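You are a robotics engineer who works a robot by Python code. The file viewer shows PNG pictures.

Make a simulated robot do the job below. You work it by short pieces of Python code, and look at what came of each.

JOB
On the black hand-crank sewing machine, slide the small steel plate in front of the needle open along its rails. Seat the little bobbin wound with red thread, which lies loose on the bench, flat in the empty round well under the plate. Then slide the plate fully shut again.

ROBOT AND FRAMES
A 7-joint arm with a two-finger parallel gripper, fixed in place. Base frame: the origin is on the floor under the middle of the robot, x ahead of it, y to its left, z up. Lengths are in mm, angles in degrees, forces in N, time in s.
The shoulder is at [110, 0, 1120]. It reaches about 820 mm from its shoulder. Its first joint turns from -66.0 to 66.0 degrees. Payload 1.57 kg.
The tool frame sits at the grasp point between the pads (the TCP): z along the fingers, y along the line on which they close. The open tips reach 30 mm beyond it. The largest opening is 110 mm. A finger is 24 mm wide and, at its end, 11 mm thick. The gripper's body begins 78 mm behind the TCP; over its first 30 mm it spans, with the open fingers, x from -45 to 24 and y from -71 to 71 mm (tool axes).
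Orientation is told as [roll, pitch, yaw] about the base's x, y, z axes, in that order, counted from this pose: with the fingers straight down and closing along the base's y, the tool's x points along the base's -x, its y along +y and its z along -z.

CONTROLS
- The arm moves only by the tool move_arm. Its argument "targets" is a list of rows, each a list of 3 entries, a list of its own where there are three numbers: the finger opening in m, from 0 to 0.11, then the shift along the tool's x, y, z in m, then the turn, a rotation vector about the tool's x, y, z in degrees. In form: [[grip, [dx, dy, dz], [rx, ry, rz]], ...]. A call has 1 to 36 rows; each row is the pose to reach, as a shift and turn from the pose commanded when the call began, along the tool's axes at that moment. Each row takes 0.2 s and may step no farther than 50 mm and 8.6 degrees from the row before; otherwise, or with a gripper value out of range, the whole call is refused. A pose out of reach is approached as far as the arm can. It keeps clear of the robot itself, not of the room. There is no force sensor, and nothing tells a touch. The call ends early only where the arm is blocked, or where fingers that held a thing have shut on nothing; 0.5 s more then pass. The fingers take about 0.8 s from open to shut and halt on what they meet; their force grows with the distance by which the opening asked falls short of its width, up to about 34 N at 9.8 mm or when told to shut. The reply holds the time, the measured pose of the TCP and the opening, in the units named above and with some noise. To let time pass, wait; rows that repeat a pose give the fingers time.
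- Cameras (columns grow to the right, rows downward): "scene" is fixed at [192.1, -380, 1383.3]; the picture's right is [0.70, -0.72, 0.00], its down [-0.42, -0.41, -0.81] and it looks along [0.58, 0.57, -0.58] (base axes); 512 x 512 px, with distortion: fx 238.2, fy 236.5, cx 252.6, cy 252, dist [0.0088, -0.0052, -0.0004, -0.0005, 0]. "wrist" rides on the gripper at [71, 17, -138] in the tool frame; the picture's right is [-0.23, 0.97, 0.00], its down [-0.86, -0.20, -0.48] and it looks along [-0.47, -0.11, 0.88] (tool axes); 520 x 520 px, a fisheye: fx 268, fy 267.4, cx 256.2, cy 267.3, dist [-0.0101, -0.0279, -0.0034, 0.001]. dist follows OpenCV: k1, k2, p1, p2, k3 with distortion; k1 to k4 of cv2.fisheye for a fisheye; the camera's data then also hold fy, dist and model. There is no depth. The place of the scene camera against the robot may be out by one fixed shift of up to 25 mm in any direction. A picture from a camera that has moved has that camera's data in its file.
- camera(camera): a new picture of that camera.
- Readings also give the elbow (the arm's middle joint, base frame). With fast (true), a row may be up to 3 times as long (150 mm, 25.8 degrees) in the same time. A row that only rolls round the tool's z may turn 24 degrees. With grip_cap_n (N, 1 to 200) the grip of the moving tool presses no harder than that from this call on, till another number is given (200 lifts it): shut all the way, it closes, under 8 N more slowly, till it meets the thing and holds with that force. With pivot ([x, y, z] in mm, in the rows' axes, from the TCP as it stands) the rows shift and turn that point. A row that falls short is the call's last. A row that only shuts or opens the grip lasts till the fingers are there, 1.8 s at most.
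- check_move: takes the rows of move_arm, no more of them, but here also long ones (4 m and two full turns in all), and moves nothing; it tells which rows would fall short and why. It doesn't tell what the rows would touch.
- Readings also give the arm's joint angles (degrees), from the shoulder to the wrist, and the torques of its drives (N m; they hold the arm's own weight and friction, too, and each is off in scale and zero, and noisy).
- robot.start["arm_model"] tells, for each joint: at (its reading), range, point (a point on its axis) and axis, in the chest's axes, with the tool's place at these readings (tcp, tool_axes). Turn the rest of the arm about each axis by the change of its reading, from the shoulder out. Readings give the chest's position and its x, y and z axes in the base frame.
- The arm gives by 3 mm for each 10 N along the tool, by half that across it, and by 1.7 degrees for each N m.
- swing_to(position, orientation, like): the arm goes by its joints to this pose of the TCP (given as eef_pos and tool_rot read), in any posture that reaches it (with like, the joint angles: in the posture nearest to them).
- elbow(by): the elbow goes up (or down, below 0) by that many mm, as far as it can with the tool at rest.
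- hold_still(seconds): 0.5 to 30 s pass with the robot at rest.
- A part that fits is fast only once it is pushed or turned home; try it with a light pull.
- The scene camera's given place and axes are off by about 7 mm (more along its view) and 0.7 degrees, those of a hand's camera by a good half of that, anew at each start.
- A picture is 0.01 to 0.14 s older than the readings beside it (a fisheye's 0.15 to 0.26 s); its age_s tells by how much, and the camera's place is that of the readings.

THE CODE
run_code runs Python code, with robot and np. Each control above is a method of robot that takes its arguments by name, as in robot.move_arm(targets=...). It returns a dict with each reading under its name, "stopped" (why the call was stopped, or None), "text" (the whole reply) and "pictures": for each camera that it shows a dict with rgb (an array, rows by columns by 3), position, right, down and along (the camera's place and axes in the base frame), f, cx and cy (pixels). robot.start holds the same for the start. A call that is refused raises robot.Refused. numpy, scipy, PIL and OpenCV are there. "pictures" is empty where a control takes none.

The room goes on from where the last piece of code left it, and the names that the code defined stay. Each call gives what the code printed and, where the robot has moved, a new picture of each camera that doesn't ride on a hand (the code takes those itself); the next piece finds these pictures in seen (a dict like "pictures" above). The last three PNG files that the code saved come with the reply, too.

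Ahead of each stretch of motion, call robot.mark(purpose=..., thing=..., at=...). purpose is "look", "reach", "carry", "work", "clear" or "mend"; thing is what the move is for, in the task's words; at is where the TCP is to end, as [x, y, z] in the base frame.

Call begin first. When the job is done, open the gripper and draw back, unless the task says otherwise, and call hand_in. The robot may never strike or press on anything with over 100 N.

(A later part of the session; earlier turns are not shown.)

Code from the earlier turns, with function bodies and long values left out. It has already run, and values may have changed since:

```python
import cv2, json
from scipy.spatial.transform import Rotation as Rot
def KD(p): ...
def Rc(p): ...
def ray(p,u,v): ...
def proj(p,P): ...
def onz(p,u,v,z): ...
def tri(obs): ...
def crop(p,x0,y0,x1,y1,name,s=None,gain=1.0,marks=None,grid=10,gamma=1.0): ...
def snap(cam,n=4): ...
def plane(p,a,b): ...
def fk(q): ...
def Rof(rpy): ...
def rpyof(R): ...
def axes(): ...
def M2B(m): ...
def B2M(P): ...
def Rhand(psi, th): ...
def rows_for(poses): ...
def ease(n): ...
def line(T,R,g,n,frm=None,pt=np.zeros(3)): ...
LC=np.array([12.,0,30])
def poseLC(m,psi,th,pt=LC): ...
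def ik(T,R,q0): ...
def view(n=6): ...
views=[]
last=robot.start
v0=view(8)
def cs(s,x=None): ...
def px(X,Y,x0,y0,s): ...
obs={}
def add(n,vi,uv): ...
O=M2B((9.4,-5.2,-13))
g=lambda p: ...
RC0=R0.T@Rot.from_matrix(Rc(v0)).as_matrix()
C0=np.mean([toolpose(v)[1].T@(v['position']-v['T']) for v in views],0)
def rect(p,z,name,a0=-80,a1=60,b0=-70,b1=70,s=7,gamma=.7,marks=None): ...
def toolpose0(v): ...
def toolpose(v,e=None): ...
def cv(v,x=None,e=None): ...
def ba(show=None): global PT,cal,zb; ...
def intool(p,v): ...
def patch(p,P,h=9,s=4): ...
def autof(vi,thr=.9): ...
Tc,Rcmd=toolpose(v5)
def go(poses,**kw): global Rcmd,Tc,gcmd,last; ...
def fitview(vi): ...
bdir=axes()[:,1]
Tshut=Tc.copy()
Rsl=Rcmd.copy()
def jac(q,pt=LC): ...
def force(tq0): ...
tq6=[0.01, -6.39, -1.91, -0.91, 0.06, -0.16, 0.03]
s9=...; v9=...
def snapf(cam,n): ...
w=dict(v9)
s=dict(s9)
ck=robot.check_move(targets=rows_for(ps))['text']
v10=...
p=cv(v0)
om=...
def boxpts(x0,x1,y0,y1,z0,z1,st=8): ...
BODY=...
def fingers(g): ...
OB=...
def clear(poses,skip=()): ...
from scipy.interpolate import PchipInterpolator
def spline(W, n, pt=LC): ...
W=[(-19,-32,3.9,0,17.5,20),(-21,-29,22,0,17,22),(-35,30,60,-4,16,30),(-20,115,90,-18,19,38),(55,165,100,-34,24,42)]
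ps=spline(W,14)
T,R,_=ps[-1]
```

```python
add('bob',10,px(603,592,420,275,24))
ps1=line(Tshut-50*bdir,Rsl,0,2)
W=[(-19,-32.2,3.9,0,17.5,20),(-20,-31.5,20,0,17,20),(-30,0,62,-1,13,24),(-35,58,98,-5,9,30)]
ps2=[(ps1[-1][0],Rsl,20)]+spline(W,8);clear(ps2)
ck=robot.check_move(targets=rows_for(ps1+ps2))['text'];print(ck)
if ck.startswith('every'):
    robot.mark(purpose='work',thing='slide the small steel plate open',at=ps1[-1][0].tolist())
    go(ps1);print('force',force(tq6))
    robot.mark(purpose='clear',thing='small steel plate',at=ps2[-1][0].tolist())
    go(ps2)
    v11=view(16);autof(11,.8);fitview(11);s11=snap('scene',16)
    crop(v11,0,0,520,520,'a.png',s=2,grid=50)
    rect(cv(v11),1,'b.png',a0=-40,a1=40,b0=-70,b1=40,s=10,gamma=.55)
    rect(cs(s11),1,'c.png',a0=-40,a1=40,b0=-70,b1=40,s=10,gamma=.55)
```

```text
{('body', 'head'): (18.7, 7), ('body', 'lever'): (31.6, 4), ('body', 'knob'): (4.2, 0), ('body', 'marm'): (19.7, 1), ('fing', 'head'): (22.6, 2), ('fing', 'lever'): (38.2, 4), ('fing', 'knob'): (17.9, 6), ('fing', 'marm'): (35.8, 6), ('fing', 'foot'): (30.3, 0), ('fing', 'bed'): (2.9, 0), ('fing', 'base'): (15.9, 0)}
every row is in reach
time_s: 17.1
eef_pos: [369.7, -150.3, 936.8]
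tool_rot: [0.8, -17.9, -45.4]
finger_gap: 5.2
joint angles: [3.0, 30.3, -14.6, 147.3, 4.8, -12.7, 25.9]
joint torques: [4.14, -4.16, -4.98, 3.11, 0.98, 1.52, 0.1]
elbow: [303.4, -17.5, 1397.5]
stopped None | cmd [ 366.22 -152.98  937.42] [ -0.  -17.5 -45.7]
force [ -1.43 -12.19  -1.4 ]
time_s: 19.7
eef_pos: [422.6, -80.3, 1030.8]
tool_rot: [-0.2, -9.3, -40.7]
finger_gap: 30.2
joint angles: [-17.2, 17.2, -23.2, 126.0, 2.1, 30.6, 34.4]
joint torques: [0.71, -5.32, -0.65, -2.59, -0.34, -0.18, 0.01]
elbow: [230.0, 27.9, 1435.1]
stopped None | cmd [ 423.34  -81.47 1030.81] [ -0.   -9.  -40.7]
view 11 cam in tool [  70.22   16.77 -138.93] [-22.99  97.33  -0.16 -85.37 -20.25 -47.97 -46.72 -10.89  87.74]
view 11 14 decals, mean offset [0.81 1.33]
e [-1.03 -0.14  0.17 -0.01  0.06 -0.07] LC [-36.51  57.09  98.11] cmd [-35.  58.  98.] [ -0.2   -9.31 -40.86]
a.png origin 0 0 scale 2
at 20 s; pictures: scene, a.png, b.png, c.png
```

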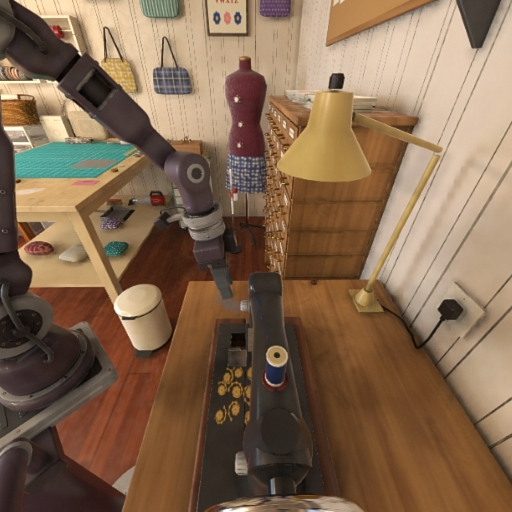

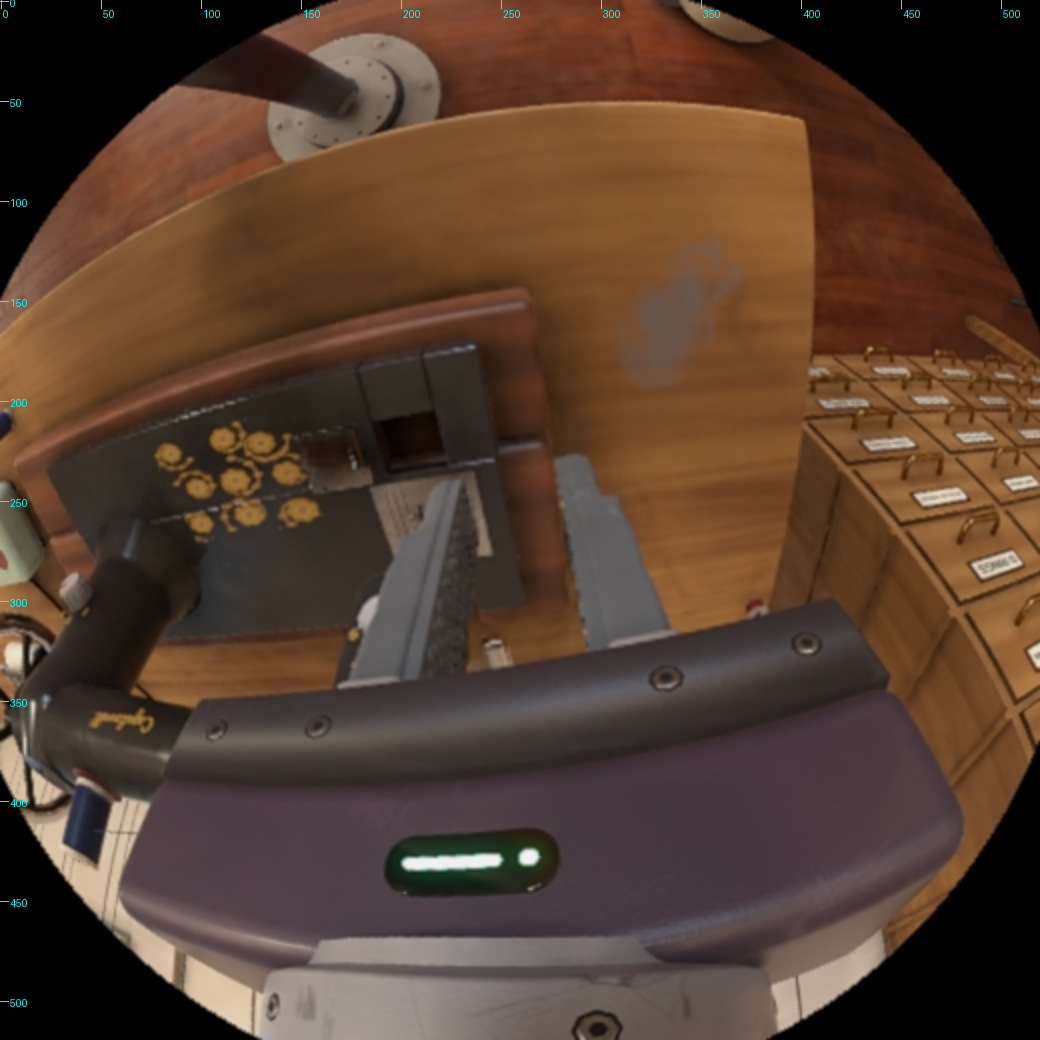

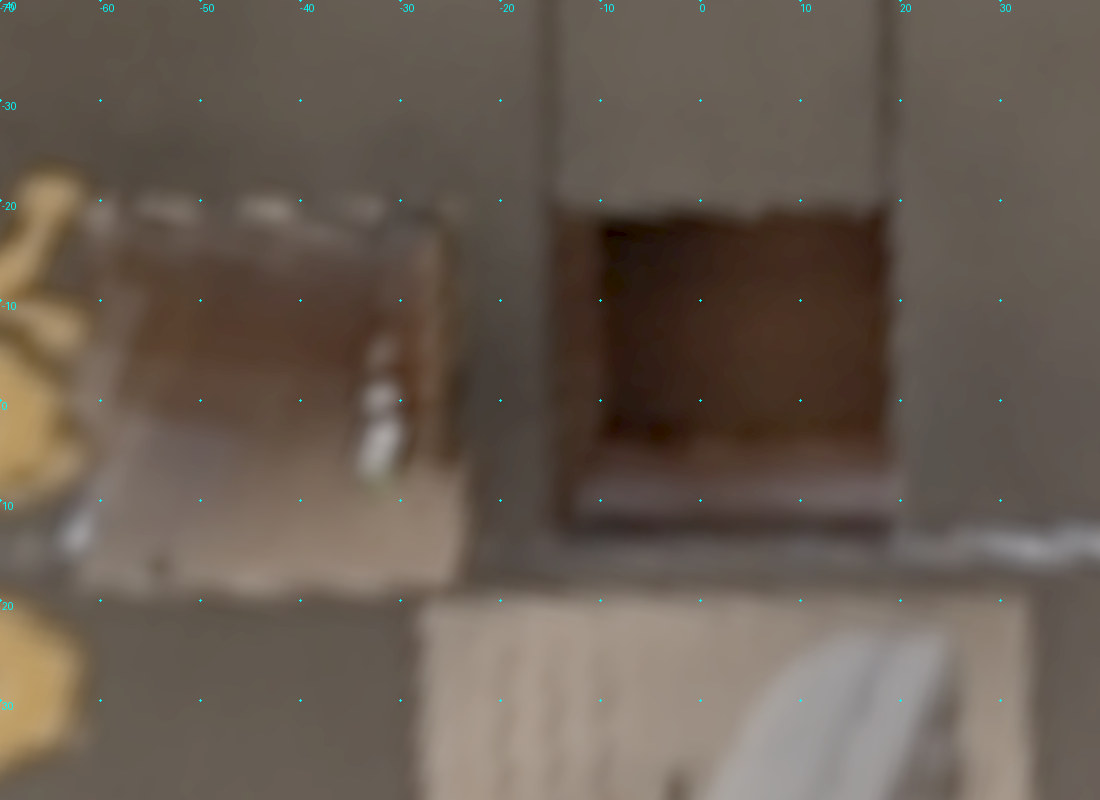

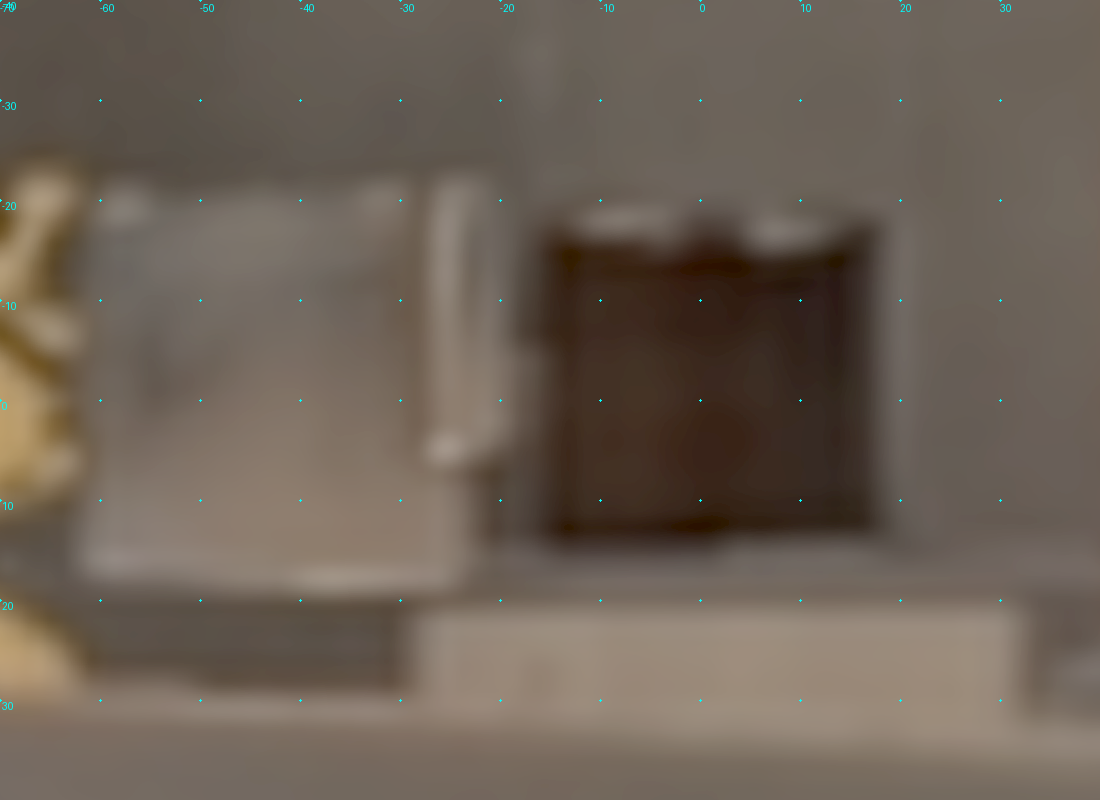

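```python
ba()
w=dict(v11);w['rgb']=snapf('wrist',32)
crop(w,178,197,230,243,'a.png',gain=4,gamma=1)
s=dict(s11);s['rgb']=snapf('scene',32)
crop(s,222,324,254,354,'b.png',gain=4.5,gamma=1)
for v in (v9,v10,v11): print(B2M(cv(v)['position']))
q=cv(v10);q['rgb']=np.clip(q['rgb']*3.,0,255).astype(np.uint8)
rect(q,1,'c.png',a0=-30,a1=30,b0=-30,b1=30,s=16,gamma=1)
```

```text
cal [ 4.09 -0.25  3.19 -0.06 -0.13 -0.41  1.12 -2.39 -0.06 -0.7   0.65  0.07] 
sd  [0.51 0.42 0.75 0.15 0.12 0.16 2.33 3.25 2.85 0.32 0.3  0.21]
[[-0.05  0.01 -0.26  0.03 -0.   -0.06]
 [ 0.09  0.02  0.87 -0.06  0.05  0.26]
 [-0.1  -0.21  0.27 -0.03  0.01 -0.01]
 [-0.35 -0.09 -0.76  0.03 -0.01  0.02]
 [-0.76  0.08 -0.03 -0.01  0.02 -0.02]
 [ 0.85 -0.36 -0.01  0.02 -0.04  0.06]
 [-0.01 -0.3   0.14  0.   -0.    0.02]
 [-0.03 -0.48  0.2   0.01 -0.01  0.01]
 [ 0.77  0.68 -0.68  0.05 -0.05 -0.01]
 [ 0.15  0.49  0.16 -0.02  0.01 -0.02]
 [ 0.27  1.07 -0.24  0.   -0.02 -0.06]
 [-0.82 -0.34  0.25 -0.06  0.08 -0.06]]
f1 [ 348.89 -196.23  901.46] [  2.27 -74.81   0.16] [0.39 0.67 0.69]
npFR [ 394.61 -178.08  901.9 ] [ 21.21 -29.41   0.6 ] [0.54 0.77 1.02]
npFL [ 437.79 -135.15  902.08] [20.64 31.48  0.78] [0.72 0.8  1.28]
bench [466.61 165.22 837.4 ] [-174.2   261.89  -63.9 ] [1.61 1.38 3.71]
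bob [ 742.51 -134.97  850.98] [233.34 249.69 -50.32] [1.98 1.49 1.82]
grR [ 356.82 -122.53  894.54] [-44.93 -17.66  -6.76] [1.08 4.18 7.61]
grL [380.26 -95.78 899.18] [-47.71  17.8   -2.12] [1.02 1.65 3.76]
slFR [ 375.14 -140.35  902.58] [-19.39 -16.99   1.28] [0.51 0.81 1.19]
ribF [ 398.96 -115.8   909.6 ] [-20.33  17.2    8.3 ] [0.48 0.61 0.96]
ribB [ 416.72 -133.96  908.69] [ 5.08 17.23  7.39] [0.6  0.71 0.98]
dog1 [ 423.93 -170.09  904.64] [35.97 -2.84  3.34] [1.48 2.49 3.05]
dog2 [ 430.16 -162.31  905.32] [34.75  7.05  4.02] [1.62 2.42 3.1 ]
knob [ 406.8  -146.79 1017.51] [  7.33   1.16 116.21] [0.66 0.81 0.99]
zb 901.4907529213159 rms 0.640415872056393 [(('bench', 0), array([-1.9,  0.9])), (('bench', 1), array([ 1.1, -2.3])), (('f8', 9), array([2.1, 0.2])), (('f8', 10), array([ 8.9, -0.1])), (((12, 30, 30), 1), array([-1.8, -0.3]))]
a.png origin 178 197 scale 21
b.png origin 222 324 scale 34
[-129.48   -6.34  142.01]
[-129.78  -10.15  142.66]
[-126.09   67.28  251.72]
at 20 s; pictures: a.png, b.png, c.png
```

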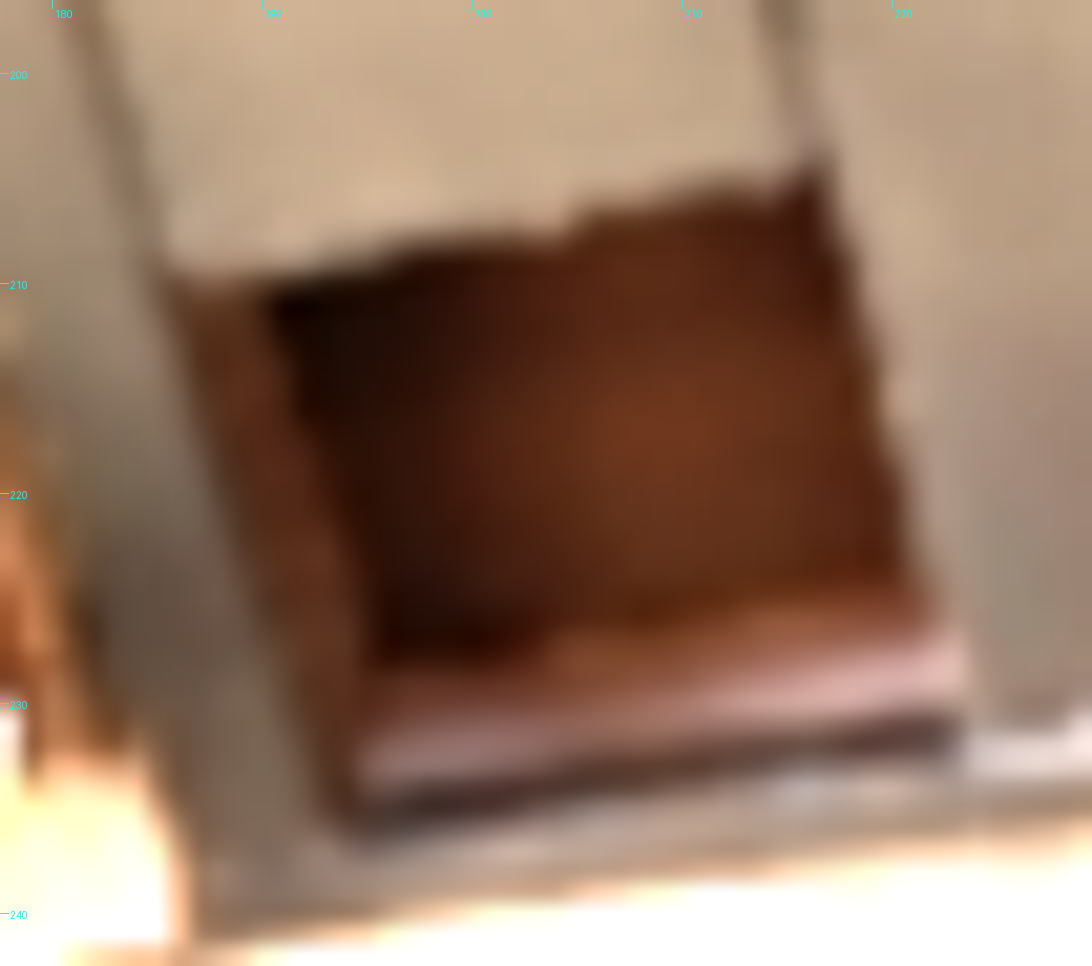

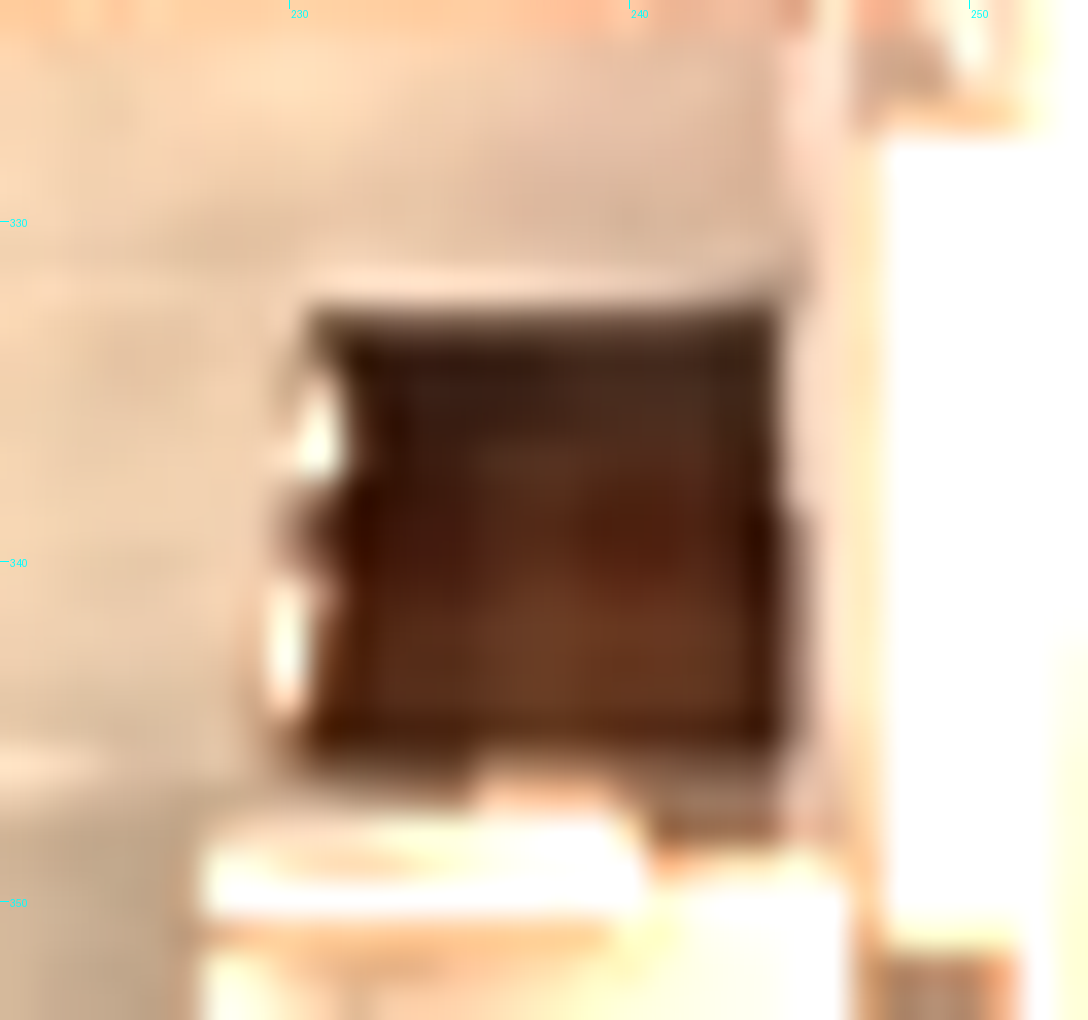

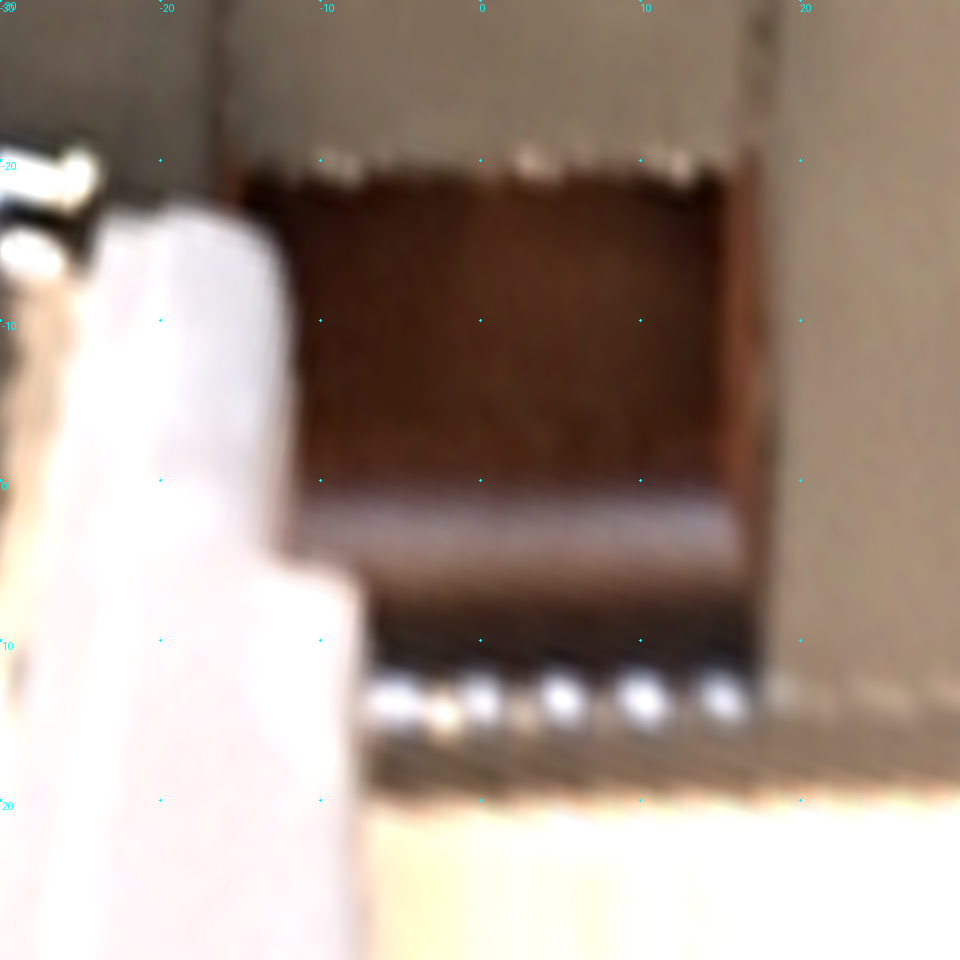

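```python
del obs['f8'][9],obs['f8'][10]
ba()
def plane_img(p,ac,bc,ha,hb,z,s=1.):
    bb,aa=np.meshgrid(np.arange(bc-hb,bc+hb,1/s),np.arange(ac-ha,ac+ha,1/s))
    P=M2B(np.stack([aa,bb,0*aa+z],-1).reshape(-1,3));uv=proj(p,P).astype(np.float32).reshape(*aa.shape,2)
    return cv2.remap(p['rgb'].astype(np.float32),uv[...,0],uv[...,1],cv2.INTER_CUBIC)
def sweep(i,j,ac,bc,ha,hb,zs):
    out=[]
    for z in zs:
        ims=[]
        for k in(i,j):
            im=np.log(plane_img(cv(views[k]),ac,bc,ha,hb,z)[...,0]+5);im=cv2.GaussianBlur(im,(0,0),1.5)-cv2.GaussianBlur(im,(0,0),7);ims.append(im.ravel())
        out.append(np.corrcoef(*ims)[0,1])
    k=int(np.argmax(out));return round(float(zs[k]),2),round(float(out[k]),3)
st=B2M(onz(cv(v11),335,158,839));print('stain',st)
for i,j in [(0,9),(0,10),(0,3),(0,2),(0,11),(0,1),(1,9),(11,9),(1,3),(11,3)]:
    print(i,j,sweep(i,j,st[0],st[1],55,38,np.arange(-70,-54,.25)))
bob=B2M(PT['bob']);print(bob)
W=[(-35,58,98,-5,9,30),(-12,122,88,-17,16,34),(65,180,58,-29,25,38),(bob[0]-14,bob[1]-9.5,bob[2]+42,-34,32,40)]
ps=spline(W,13);clear(ps);print(robot.check_move(targets=rows_for(ps))['text'])
q=np.array(last['joint angles'])
for T,R,_ in ps[2::2]:
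    q,_=ik(T,R,q);print(q,B2M(fk(q)[2][3]),B2M(fk(q)[2][5]))
T,R=poseLC((-4,2.8,1.5),45,32);clear([(T,R,26)])
```

```text
cal [ 3.97 -0.26  3.22 -0.03 -0.13 -0.45  1.48 -1.98  0.17 -0.76  0.66  0.07] 
sd  [0.51 0.42 0.74 0.15 0.12 0.16 2.33 3.25 2.85 0.32 0.3  0.21]
[[-0.03  0.03 -0.28  0.04 -0.01 -0.06]
 [ 0.1   0.02  0.86 -0.05  0.05  0.27]
 [-0.1  -0.2   0.29 -0.03  0.01 -0.01]
 [-0.36 -0.07 -0.73  0.03 -0.01  0.02]
 [-0.77  0.1  -0.01 -0.01  0.02 -0.02]
 [ 0.83 -0.36  0.03  0.01 -0.03  0.06]
 [-0.01 -0.28  0.17 -0.    0.    0.02]
 [-0.03 -0.46  0.23  0.01 -0.    0.01]
 [ 0.77  0.72 -0.63  0.05 -0.05 -0.  ]
 [ 0.15  0.37  0.09 -0.03  0.01 -0.02]
 [ 0.26  0.88 -0.34  0.   -0.03 -0.06]
 [-0.81 -0.32  0.24 -0.05  0.08 -0.06]]
f1 [ 348.91 -196.17  901.57] [  2.24 -74.75   0.27] [0.39 0.67 0.69]
npFR [ 394.63 -178.03  901.92] [ 21.19 -29.37   0.62] [0.54 0.77 1.02]
npFL [ 437.8  -135.11  902.04] [20.62 31.51  0.74] [0.72 0.8  1.28]
bench [466.53 165.31 837.06] [-174.32  261.89  -64.24] [1.61 1.37 3.71]
bob [ 742.58 -134.99  850.6 ] [233.4  249.72 -50.7 ] [1.97 1.49 1.82]
grR [ 356.83 -122.59  894.49] [-44.89 -17.69  -6.81] [1.08 4.18 7.61]
grL [380.25 -95.8  899.17] [-47.7   17.78  -2.13] [1.02 1.65 3.76]
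slFR [ 375.14 -140.33  902.63] [-19.4  -16.98   1.33] [0.51 0.81 1.19]
ribF [ 398.95 -115.78  909.63] [-20.34  17.21   8.33] [0.48 0.61 0.96]
ribB [ 416.72 -133.93  908.7 ] [ 5.05 17.25  7.4 ] [0.6  0.71 0.98]
dog1 [ 423.95 -170.05  904.62] [35.95 -2.8   3.32] [1.48 2.49 3.05]
dog2 [ 430.16 -162.26  905.3 ] [34.72  7.08  4.  ] [1.62 2.41 3.1 ]
knob [ 406.86 -146.71 1017.54] [  7.31   1.27 116.24] [0.66 0.81 0.99]
zb 901.620855639171 rms 0.4624625733720434 [(('bench', 0), array([-1.8,  1. ])), (('bench', 1), array([ 1.1, -2.3])), (((12, 30, 30), 1), array([-1.7, -0.3]))]
stain [-36.09 160.24 -62.3 ]
0 9 (-63.5, 0.975)
0 10 (-61.75, 0.976)
0 3 (-62.5, 0.967)
0 2 (-61.75, 0.976)
0 11 (-58.5, 0.955)
0 1 (-66.5, 0.882)
1 9 (-63.5, 0.864)
11 9 (-63.0, 0.951)
1 3 (-62.75, 0.835)
11 3 (-61.25, 0.98)
[233.4  249.72 -50.7 ]
{('body', 'head'): (18.8, 2), ('body', 'lever'): (23.6, 5), ('body', 'marm'): (30.6, 0), ('body', 'shade'): (20.0, 7), ('fing', 'head'): (31.8, 0), ('fing', 'lever'): (32.3, 1), ('fing', 'knob'): (32.3, 0), ('fing', 'lampbase'): (36.9, 12)}
every row is in reach
[-20.77  20.8  -21.48 123.42  -0.27  25.45  33.61] [-238.87   18.29  524.24] [-72.38  92.4  353.98]
[-19.24  26.04 -18.65 120.1   -2.31  17.67  29.34] [-224.92   42.1   509.73] [-62.47 116.   335.27]
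[-10.39  34.1  -12.16 112.88  -5.3    9.64  23.31] [-182.91   62.64  482.48] [-22.4  131.27 303.76]
[ -2.55  43.37  -6.96 101.39  -8.56   7.18  20.35] [-135.78   75.87  444.85] [ 28.78 147.28 270.54]
[  3.75  52.12  -2.43  88.22 -11.87   8.95  18.48] [-94.48  78.9  403.98] [ 78.21 159.42 241.49]
[  7.33  58.15   0.68  77.92 -14.13  12.37  17.53] [-70.04  77.67 373.3 ] [110.47 166.78 224.05]
{('body', 'head'): (8.7, 0), ('body', 'lever'): (14.0, 0), ('body', 'knob'): (10.7, 0), ('body', 'marm'): (30.5, 0), ('fing', 'head'): (4.7, 0), ('fing', 'lever'): (15.8, 0), ('fing', 'knob'): (30.2, 0), ('fing', 'foot'): (6.6, 0), ('fing', 'bed'): (0.5, 0), ('fing', 'base'): (13.5, 0)}
at 20 s; pictures: scene
```

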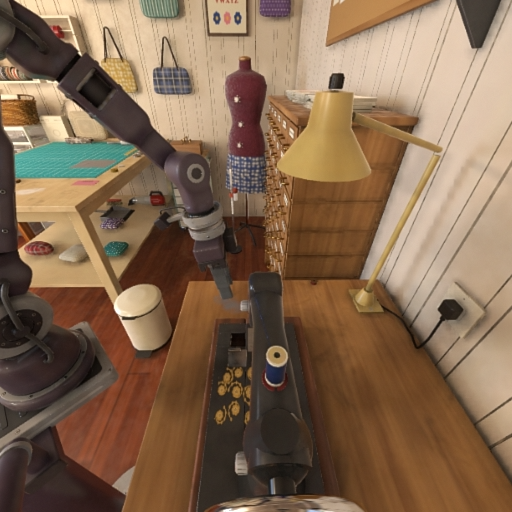

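```python
TH=35.
W=[(-35,58,98,-5,9,30),(-14,124,76,-16,17,34),(65,184,38,-29,27,38),(bob[0]-12,bob[1]-8,bob[2]+36,-34,TH,40)]
ps=spline(W,13);clear(ps);ck=robot.check_move(targets=rows_for(ps))['text'];print(ck)
if ck.startswith('every'):
    robot.mark(purpose='reach',thing='little bobbin wound with red thread',at=poseLC((bob[0]-2,bob[1]-1,bob[2]-6),-34,TH)[0].tolist())
    go(ps)
    v12=view(12);s12=snap('scene')
    T,R=toolpose(v12);print('LC',B2M(T+R@LC))
    crop(v12,0,0,520,520,'a.png',s=2,grid=50)
    u=proj(cv(v12),PT['bob'])[0];print(u)
    crop(v12,int(u[0])-35,int(u[1])-35,int(u[0])+35,int(u[1])+35,'b.png',gamma=.8,marks=[u])
```

```text
{('body', 'head'): (22.7, 2), ('body', 'lever'): (23.9, 4), ('body', 'marm'): (31.4, 0), ('body', 'shade'): (44.1, 7), ('fing', 'head'): (32.3, 0), ('fing', 'lever'): (33.5, 1), ('fing', 'knob'): (32.6, 0), ('fing', 'bench'): (46.3, 12), ('fing', 'lampbase'): (35.7, 12)}
every row is in reach
time_s: 22.8
eef_pos: [720.1, -131.7, 919.5]
tool_rot: [-0.1, -35.1, -11.8]
finger_gap: 40.3
joint angles: [5.8, 58.3, -2.2, 82.2, -16.2, 4.8, 21.2]
joint torques: [0.81, -11.38, -1.28, -3.15, -0.31, -0.58, -0.03]
elbow: [407.7, -32.1, 1270.8]
stopped None | cmd [ 721.25 -130.49  918.06] [ -0.  -35.  -11.7]
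view 12 cam in tool [  69.58   15.37 -139.26] [-22.73  97.38   0.07 -85.46 -19.91 -47.96 -46.71 -10.96  87.75]
LC [222.48 239.36 -12.84]
a.png origin 0 0 scale 2
[254.59 203.42]
b.png origin 219 168 scale 15
at 23 s; pictures: scene, a.png, b.png
```

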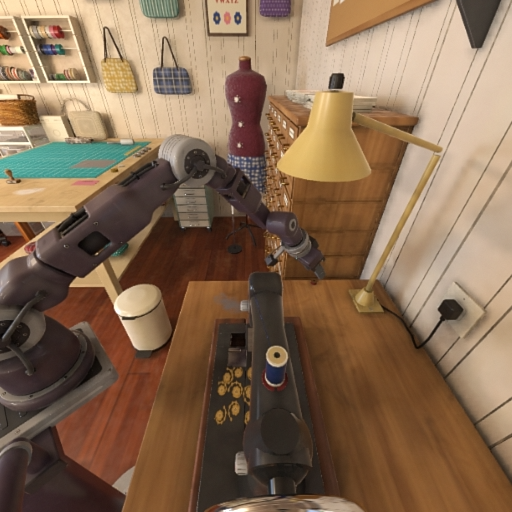

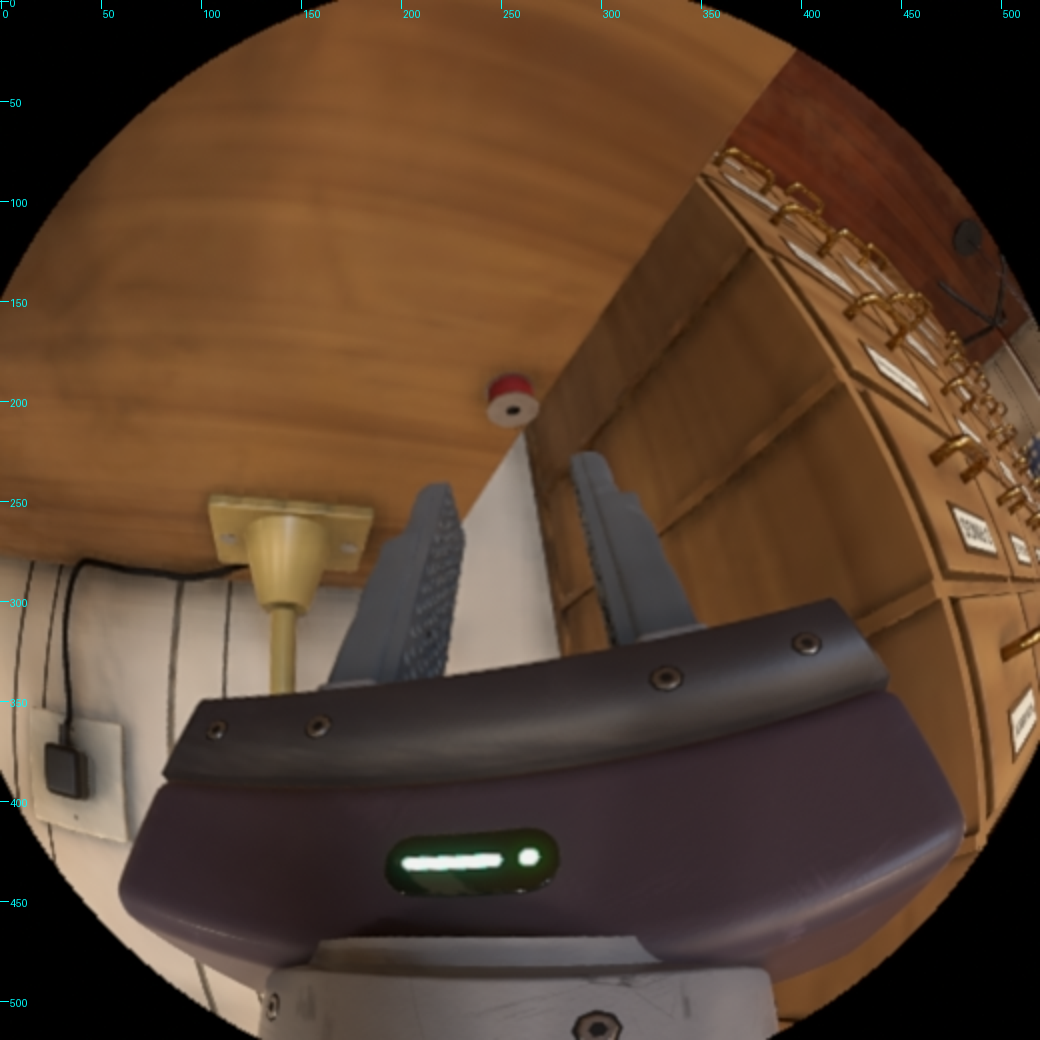

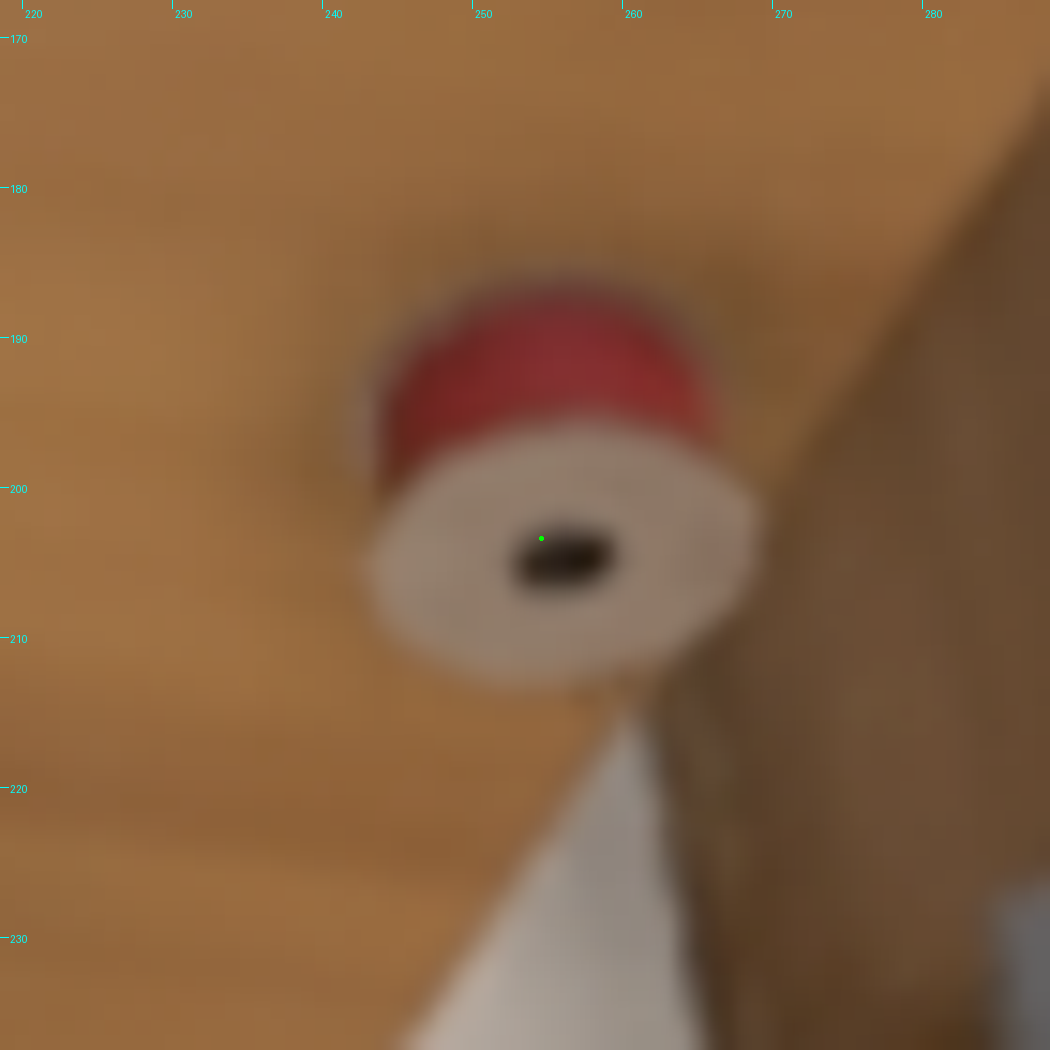

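```python
for v in views[2:12]:
    T,R=toolpose(v);Rk=Rot.from_matrix(Rc(v)).as_matrix()@RC0.T
    print('eef',v['T']-T,'cam',v['position']-Rk@C0-T,'cmd',v['Tc']-T)
v=v12;Rk=Rot.from_matrix(Rc(v)).as_matrix()@RC0.T
print('v12',v['T'],v['position']-Rk@C0,v['Tc'],fk(last['joint angles'])[0])
add('bob',12,px(563,557,219,168,15))
ba()
p=cv(v12);zt=PT['bob'][2]
def circ(c,r,n=36,R=np.eye(3)):
    t=np.linspace(0,2*np.pi,n,endpoint=False);return c+np.stack([r*np.cos(t),r*np.sin(t),0*t],1)@R.T
crop(v12,219,168,289,238,'a.png',gamma=.8,marks=np.vstack([proj(p,circ(PT['bob'],10.25)),proj(p,circ(PT['bob']-[0,0,11.7],10.25))]))
for i in (0,10,9,11):
    print(i,sweep(i,12,150,215,40,35,np.arange(-70,-54,.25)),sweep(i,12,150,255,30,20,np.arange(-70,-54,.25)))
```

```text
eef [-0.14  0.03 -0.15] cam [ 0.34  0.37 -0.43] cmd [1.17 1.07 0.43]
eef [ 0.29  0.19 -0.14] cam [ 0.43 -0.05  1.6 ] cmd [ 0.75  0.38 -0.39]
eef [ 0.78 -0.05  0.05] cam [ 0.75 -0.15 -0.04] cmd [0.13 1.12 0.09]
eef [ 0.34 -0.23 -0.03] cam [-2.01  0.95 -0.04] cmd [-5.33  4.69 -0.46]
eef [-0.37  0.98 -0.4 ] cam [ 0.39 -0.41  0.05] cmd [0.64 0.12 0.12]
eef [-0.17  0.75 -0.32] cam [ 0.24  0.17 -0.13] cmd [4.73 3.78 0.2 ]
eef [-0.53 -0.97  0.62] cam [-1.01 -0.47  0.64] cmd [-0.14 -0.53  0.14]
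eef [-0.01  0.07 -0.29] cam [-0.28 -0.81  0.1 ] cmd [-0.35 -0.13  0.53]
eef [-0.01 -0.79 -0.78] cam [-0.52 -0.98  1.47] cmd [-0.21 -0.38 -0.06]
eef [ 0.82  0.73 -0.23] cam [ 0.8  -0.08 -0.26] cmd [ 1.56 -0.44 -0.22]
v12 [ 720.1 -131.7  919.5] [ 720.42 -133.95  920.3 ] [ 721.25 -130.49  918.06] [ 720.28 -131.57  918.97]
cal [ 4.25 -0.39  2.84 -0.05 -0.06 -0.45  0.77 -2.8  -0.28 -0.63  0.63  0.04] 
sd  [0.39 0.35 0.7  0.11 0.09 0.11 1.78 3.09 2.82 0.31 0.24 0.21]
[[-0.1   0.05 -0.18  0.03 -0.01 -0.07]
 [ 0.07  0.04  0.93 -0.06  0.05  0.25]
 [-0.08 -0.2   0.3  -0.02  0.01 -0.01]
 [-0.31 -0.06 -0.72  0.03 -0.01  0.02]
 [-0.72  0.1  -0.01 -0.01  0.02 -0.02]
 [ 0.84 -0.33  0.01  0.01 -0.03  0.06]
 [ 0.03 -0.28  0.17  0.   -0.    0.02]
 [ 0.01 -0.46  0.22  0.01 -0.    0.01]
 [ 0.82  0.73 -0.63  0.05 -0.05 -0.  ]
 [ 0.2   0.35  0.09 -0.03  0.01 -0.02]
 [ 0.29  0.9  -0.3   0.01 -0.04 -0.05]
 [-0.86 -0.32  0.26 -0.05  0.09 -0.06]
 [-0.12 -0.08 -0.12 -0.    0.01 -0.  ]]
f1 [ 348.89 -196.14  901.71] [  2.2  -74.74   0.41] [0.37 0.67 0.68]
npFR [ 394.65 -177.99  902.05] [ 21.18 -29.31   0.75] [0.54 0.76 1.02]
npFL [ 437.84 -134.99  902.26] [20.57 31.62  0.96] [0.72 0.77 1.27]
bench [466.37 165.51 837.81] [-174.57  261.92  -63.49] [1.34 1.35 3.66]
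bob [ 743.35 -134.35  851.22] [233.48 250.72 -50.08] [1.96 0.75 1.7 ]
grR [ 356.8  -122.6   894.43] [-44.91 -17.72  -6.87] [1.09 4.17 7.6 ]
grL [380.2  -95.68 899.29] [-47.82  17.82  -2.01] [1.02 1.65 3.76]
slFR [ 375.12 -140.26  902.75] [-19.47 -16.95   1.45] [0.51 0.8  1.17]
ribF [ 398.94 -115.68  909.75] [-20.43  17.27   8.45] [0.48 0.61 0.95]
ribB [ 416.74 -133.82  908.85] [ 4.99 17.34  7.55] [0.6  0.7  0.98]
dog1 [ 423.96 -169.93  904.84] [35.87 -2.71  3.54] [1.48 2.48 3.04]
dog2 [ 430.18 -162.14  905.52] [34.64  7.18  4.22] [1.63 2.41 3.1 ]
knob [ 406.81 -146.76 1017.66] [  7.32   1.2  116.36] [0.62 0.81 0.98]
zb 901.7585707863819 rms 0.4679105483976106 [(('bench', 0), array([-1.9,  0.9])), (('bench', 1), array([ 1.1, -2.2])), (((12, 30, 30), 1), array([-1.9, -0.2]))]
a.png origin 219 168 scale 15
0 (-61.5, 0.945) (-63.0, 0.429)
10 (-62.0, 0.962) (-63.5, 0.948)
9 (-63.5, 0.959) (-66.25, 0.938)
11 (-66.0, 0.967) (-66.0, 0.899)
at 23 s; pictures: a.png
```

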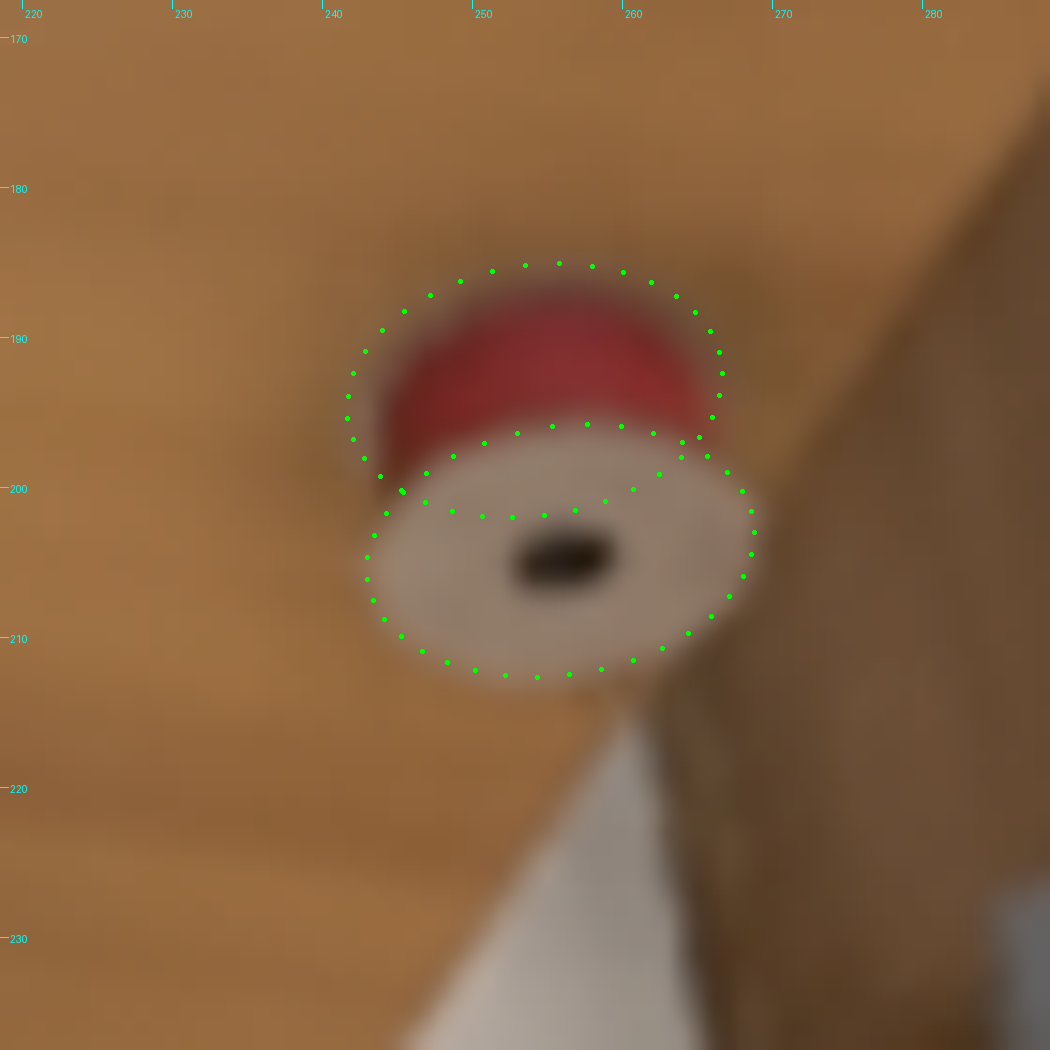

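```python
def view(n=6):
    p=snap('wrist',n)
    p['T']=np.array(last['eef_pos']);p['R']=Rof(last['tool_rot']);p['gap']=last['finger_gap'];p['Tc']=Tc.copy();p['Rcmd']=Rcmd.copy();p['q']=last['joint angles']
    Rk=Rot.from_matrix(Rc(p)).as_matrix()@RC0.T;Tf,Rf,_=fk(p['q'])
    p['tp0']=(.45*p['T']+.2*(p['position']-Rk@C0)+.35*Tf,Rot.from_matrix([Rk,p['R'],Rf]).mean().as_matrix())
    print('view',len(views),'eef',p['T'],'cam',p['position']-Rk@C0,'fk',Tf)
    views.append(p);return p
v12['tp0']=(np.array([720.23,-132.1,919.47]),v12['tp0'][1]);v12['e']=np.zeros(6)
bob=B2M(onz(cv(v12),*obs['bob'][12],O[2]-50.6));print(bob)
def edir(psi): return np.array([-np.cos(np.radians(psi)),np.sin(np.radians(psi)),0])
Tb,Rb=poseLC(bob+2.5*edir(-34)+[0,0,-6.5],-34,TH)
robot.mark(purpose='reach',thing='little bobbin wound with red thread',at=Tb.tolist())
go(line(Tb,Rb,33,5))
v13=view(12)
T,R=toolpose(v13);print('LC',B2M(T+R@LC),'cmd',B2M(Tc+Rcmd@LC))
p=cv(v13)
crop(v13,215,200,295,275,'a.png',gamma=.8,marks=np.vstack([proj(p,circ(M2B(bob),10.5)),proj(p,M2B(bob)),proj(p,[T+R@np.array([12,y,30]) for y in(-16.5,16.5)])]))
print(sweep(12,13,190,215,40,30,np.arange(-70,-54,.25)))
```

```text
[233.29 251.61 -50.6 ]
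time_s: 24.3
eef_pos: [735.4, -132.2, 875.8]
tool_rot: [-0.1, -35.0, -11.7]
finger_gap: 34.3
joint angles: [5.4, 65.7, -2.9, 76.0, -16.2, 3.6, 22.0]
joint torques: [-0.27, -11.96, -1.19, -3.5, -0.29, -0.65, 0.06]
elbow: [427.3, -31.9, 1235.1]
stopped None | cmd [ 734.18 -131.6   875.66] [  0.  -35.  -11.7]
view 13 eef [ 735.4 -132.2  875.8] cam [ 734.42 -132.71  875.87] fk [ 734.4  -132.61  875.88]
LC [232.36 250.04 -56.91] cmd [231.22 250.21 -57.1 ]
a.png origin 215 200 scale 13
(-65.5, 0.954)
at 24 s; pictures: scene, a.png
```

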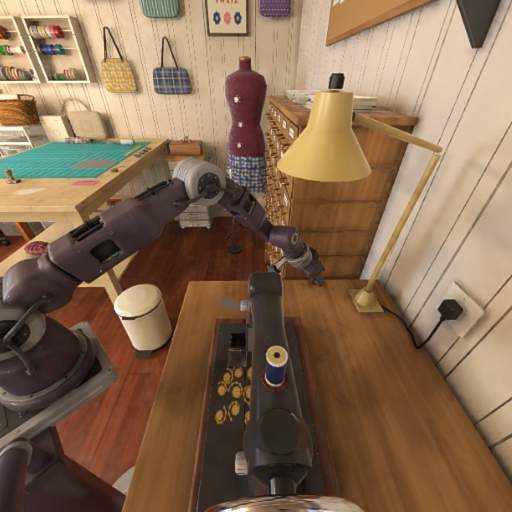

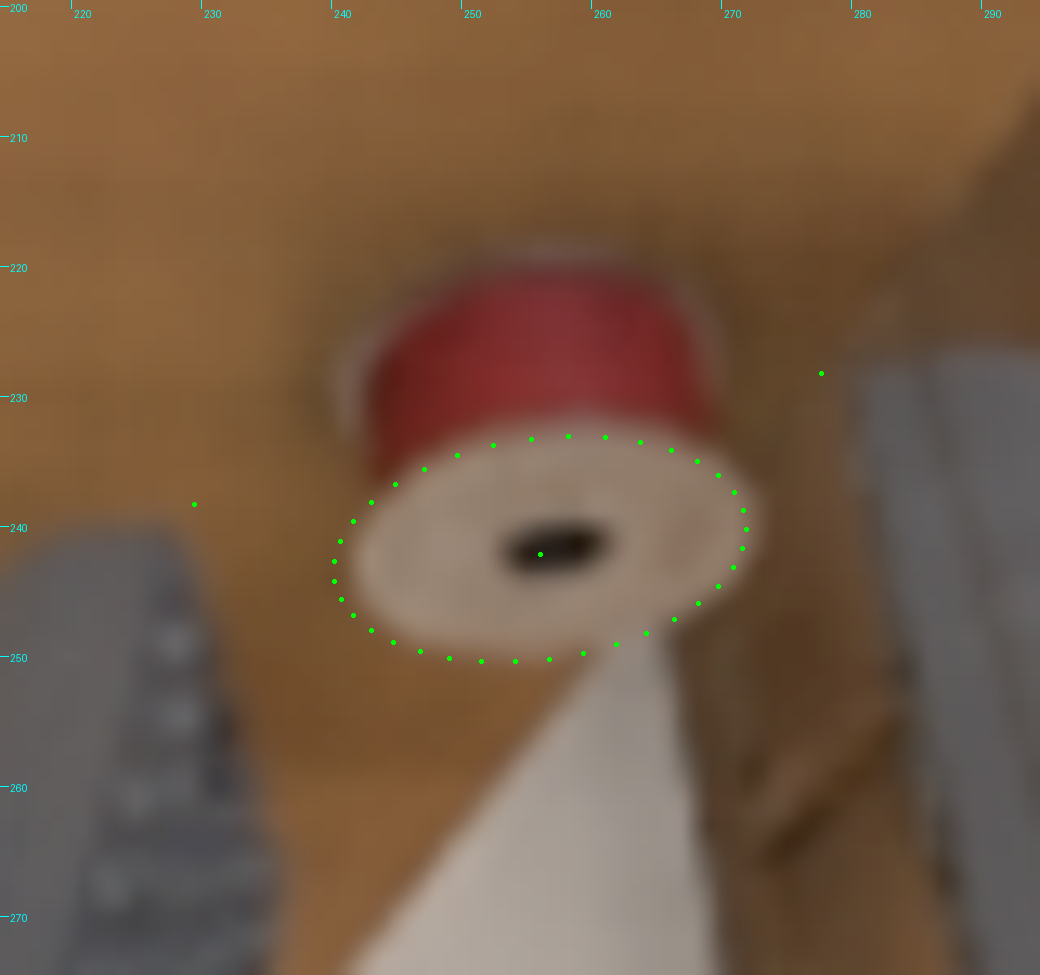

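```python
add('bob',13,px(556,546,215,200,13))
print(B2M(tri([(cv(views[i]),*obs['bob'][i]) for i in (12,13)])[0]))
bob=B2M(onz(cv(v13),*obs['bob'][13],O[2]-51.2));T,R=toolpose(v13)
print(bob,'in tool',R.T@(M2B(bob)-T))
want=M2B(bob+2.5*edir(-34)+[0,0,-6.4]);d=want-(T+R@LC);print('shift',d)
robot.mark(purpose='reach',thing='little bobbin wound with red thread',at=(Tc+d).tolist())
go([(Tc+d,Rcmd,28),(Tc+d,Rcmd,0)],grip_cap_n=10)
v14=view(12)
T,R=toolpose(v14);print('LC',B2M(T+R@LC),'cmd',B2M(Tc+Rcmd@LC))
p=cv(v14)
crop(v14,215,200,295,275,'a.png',gamma=.8,marks=np.vstack([proj(p,circ(M2B(bob),10.5)),proj(p,M2B(bob)),proj(p,[T+R@np.array([12,y,30]) for y in(-10.3,10.3)])]))
```

```text
[235.2  253.11 -52.54]
[233.21 252.49 -51.2 ] in tool [ 7.02  1.56 26.51]
shift [-0.09  1.61 -0.69]
time_s: 25.8
eef_pos: [733.8, -130.0, 875.1]
tool_rot: [-0.1, -35.0, -11.7]
finger_gap: 19.7
joint angles: [4.9, 65.6, -3.3, 76.5, -15.9, 3.2, 22.2]
joint torques: [0.15, -11.97, -1.19, -3.6, -0.33, -0.52, 0.05]
elbow: [425.7, -30.4, 1234.6]
stopped None | cmd [ 734.09 -129.99  874.97] [  0.  -35.  -11.7]
view 14 eef [ 733.8 -130.   875.1] cam [ 733.46 -130.68  875.19] fk [ 733.46 -129.97  875.42]
LC [229.83 250.8  -57.52] cmd [230.   251.27 -57.79]
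a.png origin 215 200 scale 13
at 26 s; pictures: scene, a.png
```

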